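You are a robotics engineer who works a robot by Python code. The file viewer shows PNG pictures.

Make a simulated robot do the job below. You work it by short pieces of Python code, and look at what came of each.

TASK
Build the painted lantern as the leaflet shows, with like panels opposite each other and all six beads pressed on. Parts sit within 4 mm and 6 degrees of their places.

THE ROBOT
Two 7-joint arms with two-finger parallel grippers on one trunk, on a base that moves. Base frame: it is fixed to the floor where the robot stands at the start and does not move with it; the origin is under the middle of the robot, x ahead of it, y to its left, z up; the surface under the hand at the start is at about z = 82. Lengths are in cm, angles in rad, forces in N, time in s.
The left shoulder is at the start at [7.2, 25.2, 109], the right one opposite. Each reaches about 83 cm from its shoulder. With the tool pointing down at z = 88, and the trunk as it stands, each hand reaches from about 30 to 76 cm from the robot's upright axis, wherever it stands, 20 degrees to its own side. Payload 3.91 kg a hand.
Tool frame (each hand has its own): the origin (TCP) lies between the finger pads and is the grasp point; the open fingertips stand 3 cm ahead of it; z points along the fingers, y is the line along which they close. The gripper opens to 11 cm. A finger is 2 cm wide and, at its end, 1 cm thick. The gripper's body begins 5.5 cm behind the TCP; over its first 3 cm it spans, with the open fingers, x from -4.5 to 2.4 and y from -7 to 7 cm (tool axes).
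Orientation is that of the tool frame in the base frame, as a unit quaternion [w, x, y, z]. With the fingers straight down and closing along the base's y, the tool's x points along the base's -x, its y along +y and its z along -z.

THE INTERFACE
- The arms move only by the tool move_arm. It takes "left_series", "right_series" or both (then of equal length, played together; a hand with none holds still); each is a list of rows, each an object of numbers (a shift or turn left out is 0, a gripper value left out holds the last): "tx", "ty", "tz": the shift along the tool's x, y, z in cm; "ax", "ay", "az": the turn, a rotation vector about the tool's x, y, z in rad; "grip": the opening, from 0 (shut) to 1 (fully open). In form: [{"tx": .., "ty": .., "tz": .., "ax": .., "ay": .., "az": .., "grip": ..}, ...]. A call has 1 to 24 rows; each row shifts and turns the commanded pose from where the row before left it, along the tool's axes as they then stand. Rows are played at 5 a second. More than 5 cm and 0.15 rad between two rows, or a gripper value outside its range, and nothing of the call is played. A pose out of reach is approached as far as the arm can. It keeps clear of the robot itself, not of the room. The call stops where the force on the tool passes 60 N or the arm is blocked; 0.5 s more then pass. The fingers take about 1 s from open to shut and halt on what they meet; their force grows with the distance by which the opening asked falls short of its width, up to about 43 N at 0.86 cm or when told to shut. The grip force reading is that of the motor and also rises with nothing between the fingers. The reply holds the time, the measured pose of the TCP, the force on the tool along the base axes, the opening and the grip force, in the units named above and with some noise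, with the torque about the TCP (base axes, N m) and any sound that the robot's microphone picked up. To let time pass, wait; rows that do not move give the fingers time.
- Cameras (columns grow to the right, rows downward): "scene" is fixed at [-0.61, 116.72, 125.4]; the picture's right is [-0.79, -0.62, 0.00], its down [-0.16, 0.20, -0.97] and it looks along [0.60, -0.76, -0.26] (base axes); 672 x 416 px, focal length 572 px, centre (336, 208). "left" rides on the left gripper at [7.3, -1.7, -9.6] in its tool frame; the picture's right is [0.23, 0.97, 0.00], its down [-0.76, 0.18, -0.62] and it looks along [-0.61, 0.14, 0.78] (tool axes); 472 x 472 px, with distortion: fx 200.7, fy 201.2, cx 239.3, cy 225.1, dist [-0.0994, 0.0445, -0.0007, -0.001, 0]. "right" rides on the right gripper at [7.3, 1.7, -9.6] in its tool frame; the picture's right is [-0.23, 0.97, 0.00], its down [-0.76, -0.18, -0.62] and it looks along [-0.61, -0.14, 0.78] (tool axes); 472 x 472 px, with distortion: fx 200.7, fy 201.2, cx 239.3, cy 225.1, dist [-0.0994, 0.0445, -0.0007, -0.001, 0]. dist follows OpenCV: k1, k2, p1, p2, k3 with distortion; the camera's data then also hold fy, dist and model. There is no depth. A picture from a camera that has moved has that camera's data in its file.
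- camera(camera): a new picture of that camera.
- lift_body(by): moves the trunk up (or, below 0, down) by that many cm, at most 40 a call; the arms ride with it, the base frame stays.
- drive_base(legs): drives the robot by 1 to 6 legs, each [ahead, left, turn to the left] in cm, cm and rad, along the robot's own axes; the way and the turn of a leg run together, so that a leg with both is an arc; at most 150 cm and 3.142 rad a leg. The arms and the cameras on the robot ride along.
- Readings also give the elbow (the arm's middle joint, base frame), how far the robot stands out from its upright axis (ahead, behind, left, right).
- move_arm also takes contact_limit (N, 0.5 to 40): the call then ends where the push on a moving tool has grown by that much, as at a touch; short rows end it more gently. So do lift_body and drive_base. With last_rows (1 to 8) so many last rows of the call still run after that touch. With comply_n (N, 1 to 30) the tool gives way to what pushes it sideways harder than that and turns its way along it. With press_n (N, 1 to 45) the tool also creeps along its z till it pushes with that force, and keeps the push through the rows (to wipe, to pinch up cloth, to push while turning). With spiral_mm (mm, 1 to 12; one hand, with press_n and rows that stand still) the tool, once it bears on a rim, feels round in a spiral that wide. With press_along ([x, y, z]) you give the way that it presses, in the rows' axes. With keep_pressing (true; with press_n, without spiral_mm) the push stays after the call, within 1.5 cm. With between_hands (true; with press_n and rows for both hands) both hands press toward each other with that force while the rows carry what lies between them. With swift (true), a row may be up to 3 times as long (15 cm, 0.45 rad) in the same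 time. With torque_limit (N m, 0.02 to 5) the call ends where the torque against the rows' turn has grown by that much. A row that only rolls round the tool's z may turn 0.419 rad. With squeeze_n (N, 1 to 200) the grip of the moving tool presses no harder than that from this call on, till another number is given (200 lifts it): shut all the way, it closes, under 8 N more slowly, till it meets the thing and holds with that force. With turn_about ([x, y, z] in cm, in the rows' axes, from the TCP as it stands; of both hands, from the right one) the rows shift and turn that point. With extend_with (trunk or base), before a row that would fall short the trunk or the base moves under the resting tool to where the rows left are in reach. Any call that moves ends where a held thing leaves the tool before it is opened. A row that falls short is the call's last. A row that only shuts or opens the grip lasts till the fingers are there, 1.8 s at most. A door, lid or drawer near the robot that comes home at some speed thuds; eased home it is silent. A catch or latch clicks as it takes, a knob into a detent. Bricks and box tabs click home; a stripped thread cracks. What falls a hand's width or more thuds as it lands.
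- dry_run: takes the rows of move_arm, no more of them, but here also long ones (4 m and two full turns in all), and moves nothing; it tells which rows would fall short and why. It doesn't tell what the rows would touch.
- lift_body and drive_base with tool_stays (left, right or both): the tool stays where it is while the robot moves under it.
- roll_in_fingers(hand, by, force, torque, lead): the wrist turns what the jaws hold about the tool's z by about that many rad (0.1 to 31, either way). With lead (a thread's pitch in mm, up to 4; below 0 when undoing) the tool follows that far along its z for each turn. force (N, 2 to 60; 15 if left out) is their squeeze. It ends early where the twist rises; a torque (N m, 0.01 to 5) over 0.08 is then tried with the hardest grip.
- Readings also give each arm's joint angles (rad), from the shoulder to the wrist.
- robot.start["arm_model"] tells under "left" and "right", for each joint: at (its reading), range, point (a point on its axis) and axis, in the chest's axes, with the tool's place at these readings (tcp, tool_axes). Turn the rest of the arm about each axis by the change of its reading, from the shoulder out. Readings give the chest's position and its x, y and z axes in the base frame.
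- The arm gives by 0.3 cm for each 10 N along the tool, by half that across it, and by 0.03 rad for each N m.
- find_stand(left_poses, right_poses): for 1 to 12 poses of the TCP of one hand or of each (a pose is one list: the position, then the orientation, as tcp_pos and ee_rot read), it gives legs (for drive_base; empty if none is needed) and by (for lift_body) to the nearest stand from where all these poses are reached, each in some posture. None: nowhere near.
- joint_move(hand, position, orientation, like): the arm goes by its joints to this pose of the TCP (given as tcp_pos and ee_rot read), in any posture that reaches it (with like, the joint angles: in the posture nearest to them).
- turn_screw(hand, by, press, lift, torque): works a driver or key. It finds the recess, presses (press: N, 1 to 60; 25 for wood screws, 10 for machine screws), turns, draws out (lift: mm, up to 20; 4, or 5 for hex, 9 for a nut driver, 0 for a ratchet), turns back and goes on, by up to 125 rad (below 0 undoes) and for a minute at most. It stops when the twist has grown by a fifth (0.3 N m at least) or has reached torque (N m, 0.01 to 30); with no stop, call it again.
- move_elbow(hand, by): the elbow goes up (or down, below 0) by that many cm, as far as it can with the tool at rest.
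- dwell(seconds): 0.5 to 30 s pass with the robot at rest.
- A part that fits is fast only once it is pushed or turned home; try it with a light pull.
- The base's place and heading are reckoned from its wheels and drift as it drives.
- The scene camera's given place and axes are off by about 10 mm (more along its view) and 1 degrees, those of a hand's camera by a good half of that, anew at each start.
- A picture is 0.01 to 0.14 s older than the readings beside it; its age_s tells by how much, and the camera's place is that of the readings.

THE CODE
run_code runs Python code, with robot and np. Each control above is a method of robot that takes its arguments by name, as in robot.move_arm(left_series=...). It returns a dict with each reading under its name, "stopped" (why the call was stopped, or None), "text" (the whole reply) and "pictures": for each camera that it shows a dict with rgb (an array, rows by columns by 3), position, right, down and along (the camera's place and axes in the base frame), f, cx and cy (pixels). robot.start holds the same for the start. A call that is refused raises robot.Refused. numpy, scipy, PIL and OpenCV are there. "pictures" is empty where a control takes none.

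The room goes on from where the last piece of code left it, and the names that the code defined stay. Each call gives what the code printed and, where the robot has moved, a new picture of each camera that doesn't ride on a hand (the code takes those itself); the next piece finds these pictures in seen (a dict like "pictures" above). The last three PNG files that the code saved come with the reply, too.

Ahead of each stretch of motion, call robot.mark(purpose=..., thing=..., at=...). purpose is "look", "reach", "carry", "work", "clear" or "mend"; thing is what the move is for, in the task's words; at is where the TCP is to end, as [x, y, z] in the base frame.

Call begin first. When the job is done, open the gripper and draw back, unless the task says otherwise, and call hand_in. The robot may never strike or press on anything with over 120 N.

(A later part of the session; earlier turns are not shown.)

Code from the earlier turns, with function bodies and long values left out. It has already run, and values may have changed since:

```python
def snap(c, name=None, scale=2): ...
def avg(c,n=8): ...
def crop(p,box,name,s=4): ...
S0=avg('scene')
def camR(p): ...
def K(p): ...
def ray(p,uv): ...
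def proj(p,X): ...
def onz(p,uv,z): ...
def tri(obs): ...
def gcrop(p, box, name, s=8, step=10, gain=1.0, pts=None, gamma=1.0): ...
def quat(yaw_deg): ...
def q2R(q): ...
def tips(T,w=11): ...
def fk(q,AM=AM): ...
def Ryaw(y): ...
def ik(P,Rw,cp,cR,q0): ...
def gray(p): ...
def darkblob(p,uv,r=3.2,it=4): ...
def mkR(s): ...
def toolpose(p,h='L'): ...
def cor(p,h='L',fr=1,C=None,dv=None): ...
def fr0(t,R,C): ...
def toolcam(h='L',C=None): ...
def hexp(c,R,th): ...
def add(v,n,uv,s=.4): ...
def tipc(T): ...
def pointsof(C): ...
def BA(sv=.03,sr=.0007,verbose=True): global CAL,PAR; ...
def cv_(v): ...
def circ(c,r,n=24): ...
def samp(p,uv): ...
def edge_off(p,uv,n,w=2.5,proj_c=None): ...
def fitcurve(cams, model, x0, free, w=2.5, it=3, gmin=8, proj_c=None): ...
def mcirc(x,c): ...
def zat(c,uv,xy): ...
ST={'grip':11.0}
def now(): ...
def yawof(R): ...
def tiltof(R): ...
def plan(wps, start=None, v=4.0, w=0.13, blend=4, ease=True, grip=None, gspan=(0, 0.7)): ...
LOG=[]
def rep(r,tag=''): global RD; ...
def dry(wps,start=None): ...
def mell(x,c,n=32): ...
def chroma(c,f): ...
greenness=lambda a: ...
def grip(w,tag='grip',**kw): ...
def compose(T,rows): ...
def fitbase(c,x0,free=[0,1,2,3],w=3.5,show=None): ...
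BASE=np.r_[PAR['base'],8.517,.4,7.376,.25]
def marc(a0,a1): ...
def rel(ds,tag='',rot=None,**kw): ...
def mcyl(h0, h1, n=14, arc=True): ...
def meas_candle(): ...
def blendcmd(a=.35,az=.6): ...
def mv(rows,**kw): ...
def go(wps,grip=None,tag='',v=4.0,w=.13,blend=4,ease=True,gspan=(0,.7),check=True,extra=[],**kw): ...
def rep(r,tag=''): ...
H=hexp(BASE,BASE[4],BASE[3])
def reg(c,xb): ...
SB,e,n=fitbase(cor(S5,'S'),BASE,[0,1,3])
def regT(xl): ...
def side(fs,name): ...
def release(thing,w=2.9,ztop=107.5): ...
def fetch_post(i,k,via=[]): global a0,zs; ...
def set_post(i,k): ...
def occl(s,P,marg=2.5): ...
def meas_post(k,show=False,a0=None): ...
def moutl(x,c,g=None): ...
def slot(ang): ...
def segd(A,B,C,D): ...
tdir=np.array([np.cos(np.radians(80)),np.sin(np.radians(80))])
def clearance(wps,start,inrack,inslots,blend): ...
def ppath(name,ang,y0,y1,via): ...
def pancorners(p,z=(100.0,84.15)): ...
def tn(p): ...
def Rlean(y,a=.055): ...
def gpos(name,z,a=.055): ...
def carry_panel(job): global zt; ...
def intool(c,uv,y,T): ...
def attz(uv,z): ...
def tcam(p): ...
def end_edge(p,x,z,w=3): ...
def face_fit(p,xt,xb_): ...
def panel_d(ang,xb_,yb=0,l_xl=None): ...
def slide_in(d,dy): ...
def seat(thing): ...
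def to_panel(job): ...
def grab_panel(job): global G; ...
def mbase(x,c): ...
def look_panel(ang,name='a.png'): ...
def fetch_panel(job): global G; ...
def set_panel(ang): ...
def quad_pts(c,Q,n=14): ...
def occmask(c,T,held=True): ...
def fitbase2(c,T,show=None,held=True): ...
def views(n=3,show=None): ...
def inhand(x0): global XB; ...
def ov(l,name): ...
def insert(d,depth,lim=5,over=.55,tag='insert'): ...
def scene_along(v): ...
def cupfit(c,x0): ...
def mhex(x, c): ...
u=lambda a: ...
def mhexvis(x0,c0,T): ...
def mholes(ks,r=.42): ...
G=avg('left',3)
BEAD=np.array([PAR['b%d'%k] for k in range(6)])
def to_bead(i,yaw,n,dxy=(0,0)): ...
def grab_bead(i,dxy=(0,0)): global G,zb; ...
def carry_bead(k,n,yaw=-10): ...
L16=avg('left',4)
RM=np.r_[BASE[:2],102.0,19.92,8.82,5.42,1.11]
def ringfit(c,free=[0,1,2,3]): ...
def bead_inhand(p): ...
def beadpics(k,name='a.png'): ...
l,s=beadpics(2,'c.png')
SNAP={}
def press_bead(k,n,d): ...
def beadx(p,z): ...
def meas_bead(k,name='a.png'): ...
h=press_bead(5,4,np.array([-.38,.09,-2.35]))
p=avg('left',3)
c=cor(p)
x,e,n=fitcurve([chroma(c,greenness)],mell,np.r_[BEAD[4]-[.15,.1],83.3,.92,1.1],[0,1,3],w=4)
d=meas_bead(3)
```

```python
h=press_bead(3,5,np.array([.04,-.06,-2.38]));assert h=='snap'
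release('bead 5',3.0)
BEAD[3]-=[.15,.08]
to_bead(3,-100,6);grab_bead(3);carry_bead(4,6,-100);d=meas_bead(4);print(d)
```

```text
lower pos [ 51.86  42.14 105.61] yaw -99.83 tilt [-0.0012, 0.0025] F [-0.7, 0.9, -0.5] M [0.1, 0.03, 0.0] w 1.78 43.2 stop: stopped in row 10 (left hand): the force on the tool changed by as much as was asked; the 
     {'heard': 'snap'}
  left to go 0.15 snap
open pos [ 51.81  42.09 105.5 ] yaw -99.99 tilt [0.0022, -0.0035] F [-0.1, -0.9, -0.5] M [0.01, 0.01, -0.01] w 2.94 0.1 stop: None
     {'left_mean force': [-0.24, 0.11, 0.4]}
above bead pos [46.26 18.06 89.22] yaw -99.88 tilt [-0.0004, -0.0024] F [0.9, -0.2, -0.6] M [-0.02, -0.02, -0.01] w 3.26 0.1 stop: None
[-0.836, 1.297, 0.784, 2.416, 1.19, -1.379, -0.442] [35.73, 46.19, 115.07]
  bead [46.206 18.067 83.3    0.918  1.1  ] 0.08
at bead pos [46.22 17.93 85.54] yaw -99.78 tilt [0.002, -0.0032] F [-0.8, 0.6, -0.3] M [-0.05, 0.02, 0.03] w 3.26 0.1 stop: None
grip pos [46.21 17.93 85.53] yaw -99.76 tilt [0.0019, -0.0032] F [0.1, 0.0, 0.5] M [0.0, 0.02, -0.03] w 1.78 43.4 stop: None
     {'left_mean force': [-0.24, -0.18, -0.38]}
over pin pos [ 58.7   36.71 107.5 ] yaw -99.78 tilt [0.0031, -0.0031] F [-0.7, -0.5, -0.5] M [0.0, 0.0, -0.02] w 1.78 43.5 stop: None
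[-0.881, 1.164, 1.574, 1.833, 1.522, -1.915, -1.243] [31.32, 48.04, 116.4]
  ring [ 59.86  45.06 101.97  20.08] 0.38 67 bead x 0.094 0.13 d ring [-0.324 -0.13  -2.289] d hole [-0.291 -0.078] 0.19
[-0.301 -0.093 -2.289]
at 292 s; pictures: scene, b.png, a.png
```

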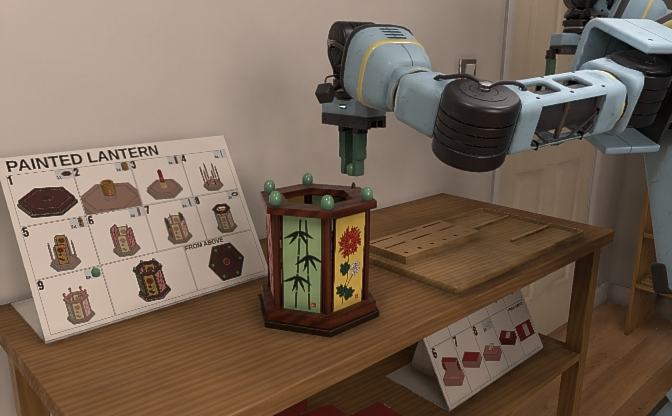

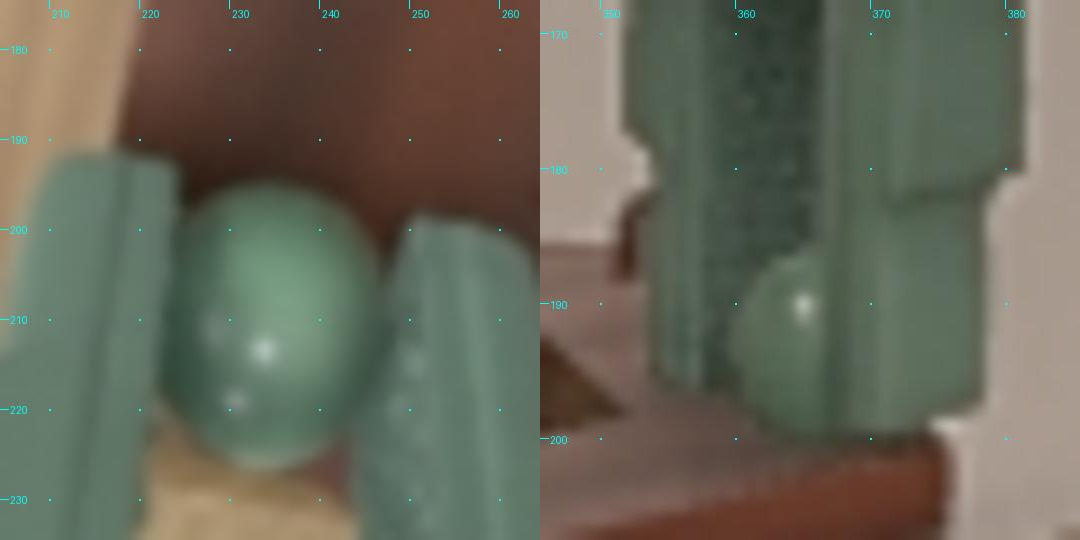

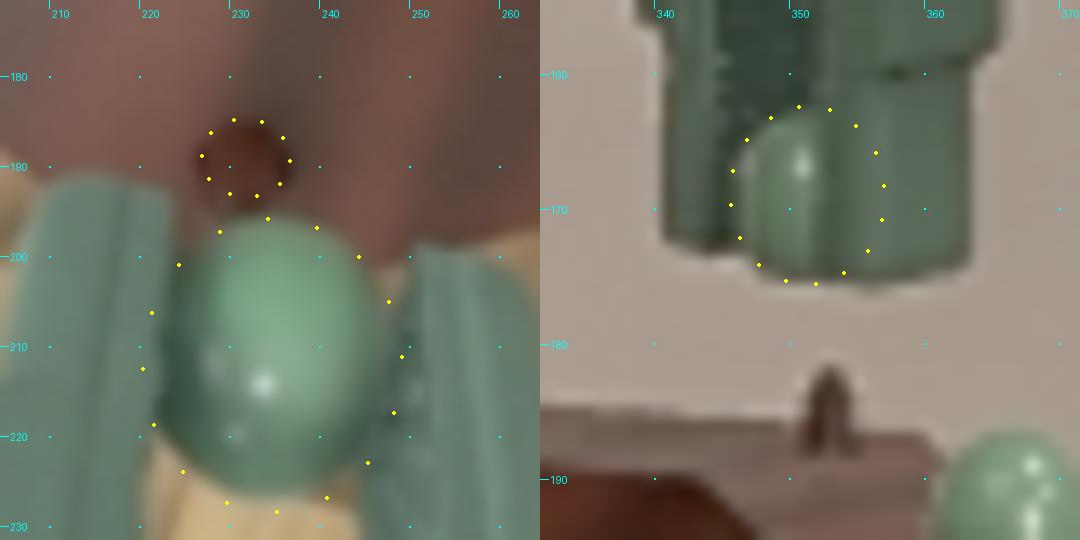

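```python
h=press_bead(4,6,np.array([-.28,-.06,-2.3]));assert h=='snap'
release('bead 6',3.2)
t=ST['cmd'][0]
robot.mark(purpose='clear',thing='lantern',at=[52,31,119])
go([([t[0],t[1],113],None),([52,31,119],None)],blend=4,grip=11,gspan=(.35,1),tag='clear')
print(SNAP,[ (tag,r.get('heard')) for tag,_,_,r in LOG if r.get('heard')])
LF=avg('left',6);SF=avg('scene',8);s=reg(cor(SF,'S'),SB)
gcrop(SF,(250,160,390,345),'a.png',6,gamma=.75,pts=proj(s,np.r_[H+[0,0,19.47],hexp(RM,8.84/.866,19.92)]))
gcrop(LF,(130,0,472,280),'b.png',3.5,step=20,gamma=.75)
crop(SF,(120,245,185,310),'c.png',12)
print(fitcurve([s],moutl,BASE,[0,1],proj_c=np.array([0,1.,0]))[0][:2],fitcurve([reg(cor(S0,'S'),SB)],moutl,BASE,[0,1],proj_c=np.array([0,1.,0]))[0][:2])
```

```text
lower pos [ 58.21  36.72 105.33] yaw -99.79 tilt [0.0017, -0.0011] F [0.1, 0.0, 0.0] M [0.02, -0.03, -0.01] w 1.78 43.0 stop: stopped in row 11 (left hand): the force on the tool changed by as much as was asked; the 
     {'heard': 'snap'}
  left to go 0.12 snap
open pos [ 58.21  36.71 105.33] yaw -99.79 tilt [0.002, -0.0009] F [-0.9, -0.1, 0.2] M [-0.02, 0.01, -0.01] w 3.21 0.1 stop: None
     {'left_mean force': [-0.13, 0.14, 0.31]}
Traceback (most recent call last):
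  File "code93", line 6, in <module>
    go([([t[0],t[1],113],None),([52,31,119],None)],blend=4,grip=11,gspan=(.35,1),tag='clear')
    ~~^^^^^^^^^^^^^^^^^^^^^^^^^^^^^^^^^^^^^^^^^^^^^^^^^^^^^^^^^^^^^^^^^^^^^^^^^^^^^^^^^^^^^^^
  File "code37", line 18, in go
    if 'every row is in reach' not in d['text']: raise Exception(d['text'])
                                                 ^^^^^^^^^^^^^^^^^^^^^^^^^^
Exception: left hand would fall short: row 5, 6 (row 5: joint 1, 6 at its end (1 is at the shoulder); short by 3.3 cm and 0.0 rad; another posture of the arm reaches the last pose; with extend_with the robot looks for a place from which the rows are in reach)
at 295 s; pictures: scene, b.png
```

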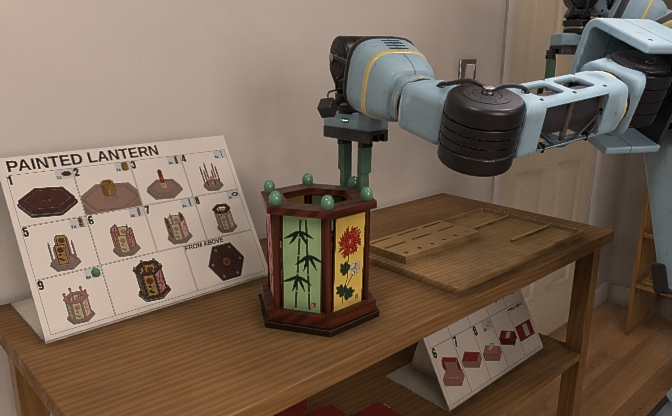

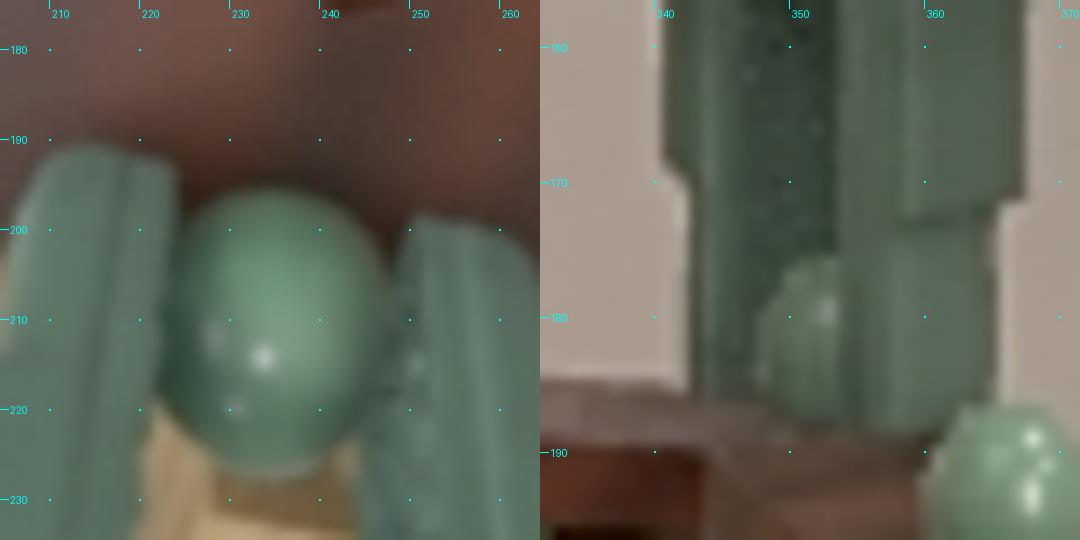

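```python
robot.mark(purpose='clear',thing='lantern',at=[54,17,112])
go([([t[0],t[1],111.5],None),([54,17,112],-55)],blend=3,grip=11,gspan=(.35,1),tag='clear')
print(SNAP,[ (tag,r.get('heard')) for tag,_,_,r in LOG if r.get('heard')],RD['left_elbow'])
LF=avg('left',6);SF=avg('scene',8);s=reg(cor(SF,'S'),SB)
gcrop(SF,(250,160,390,345),'a.png',6,gamma=.75,pts=proj(s,np.r_[H+[0,0,19.47],hexp(RM,8.84/.866,19.92)]))
crop(SF,(120,245,185,310),'c.png',12)
print(fitcurve([s],moutl,BASE,[0,1],proj_c=np.array([0,1.,0]))[0][:2],fitcurve([reg(cor(S0,'S'),SB)],moutl,BASE,[0,1],proj_c=np.array([0,1.,0]))[0][:2])
```

```text
clear pos [ 53.96  16.95 111.96] yaw -54.92 tilt [0.0046, 0.0004] F [0.1, 0.2, -0.6] M [-0.01, 0.02, -0.02] w 10.99 0.1 stop: None
{1: 'snap', 0: 'snap', 5: 'snap', 3: 'snap', 4: 'snap'} [('lower', 'snap'), ('lower', 'snap'), ('lower', 'snap'), ('lower', 'snap'), ('lower', 'snap'), ('lower', 'snap')] [40.91, 43.01, 120.35]
[59.866 45.182] [59.868 45.185]
at 298 s; pictures: scene, a.png, c.png
```

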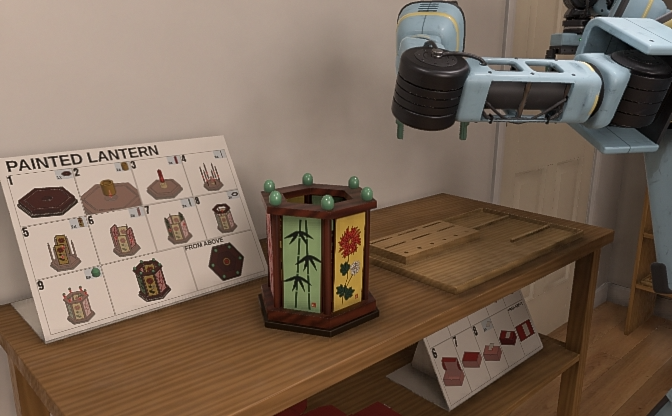

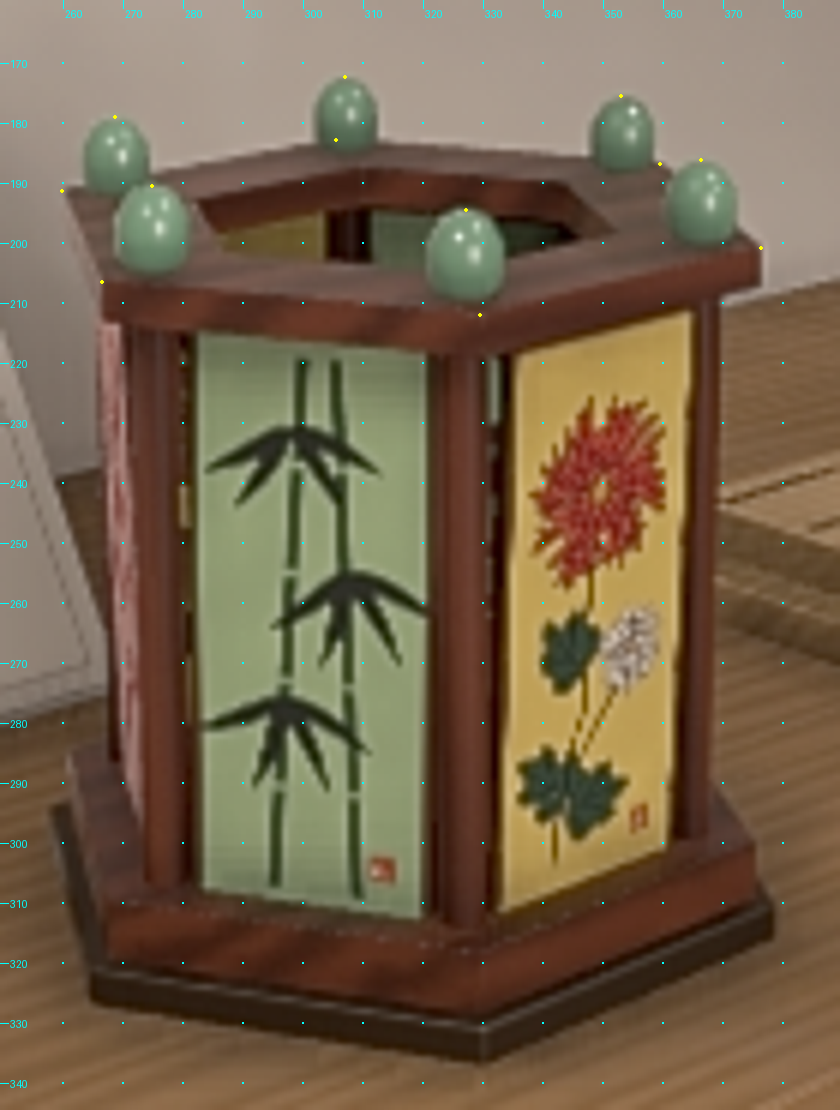

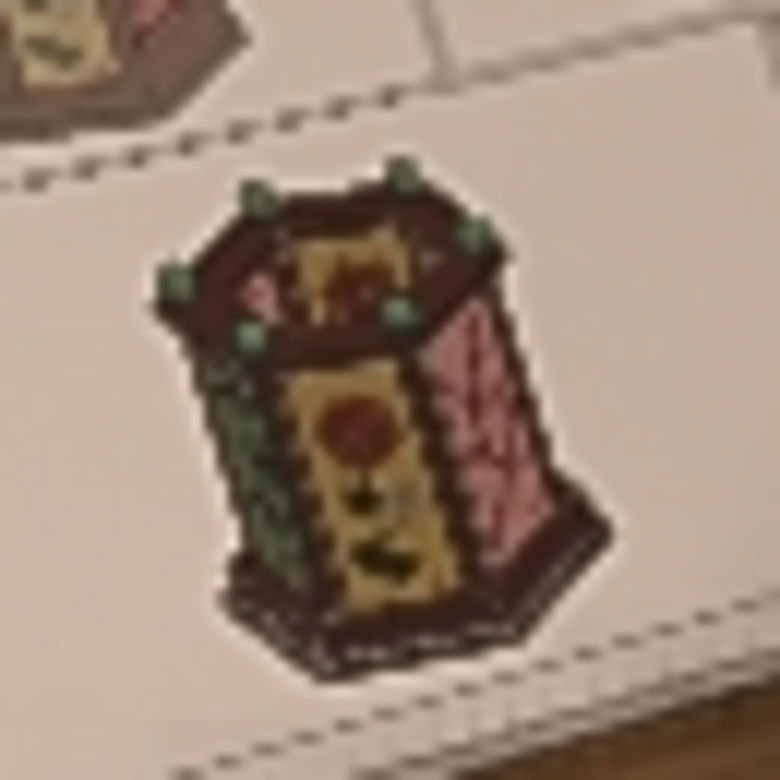

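Request:
hand_in()

```text
Handed in.
```

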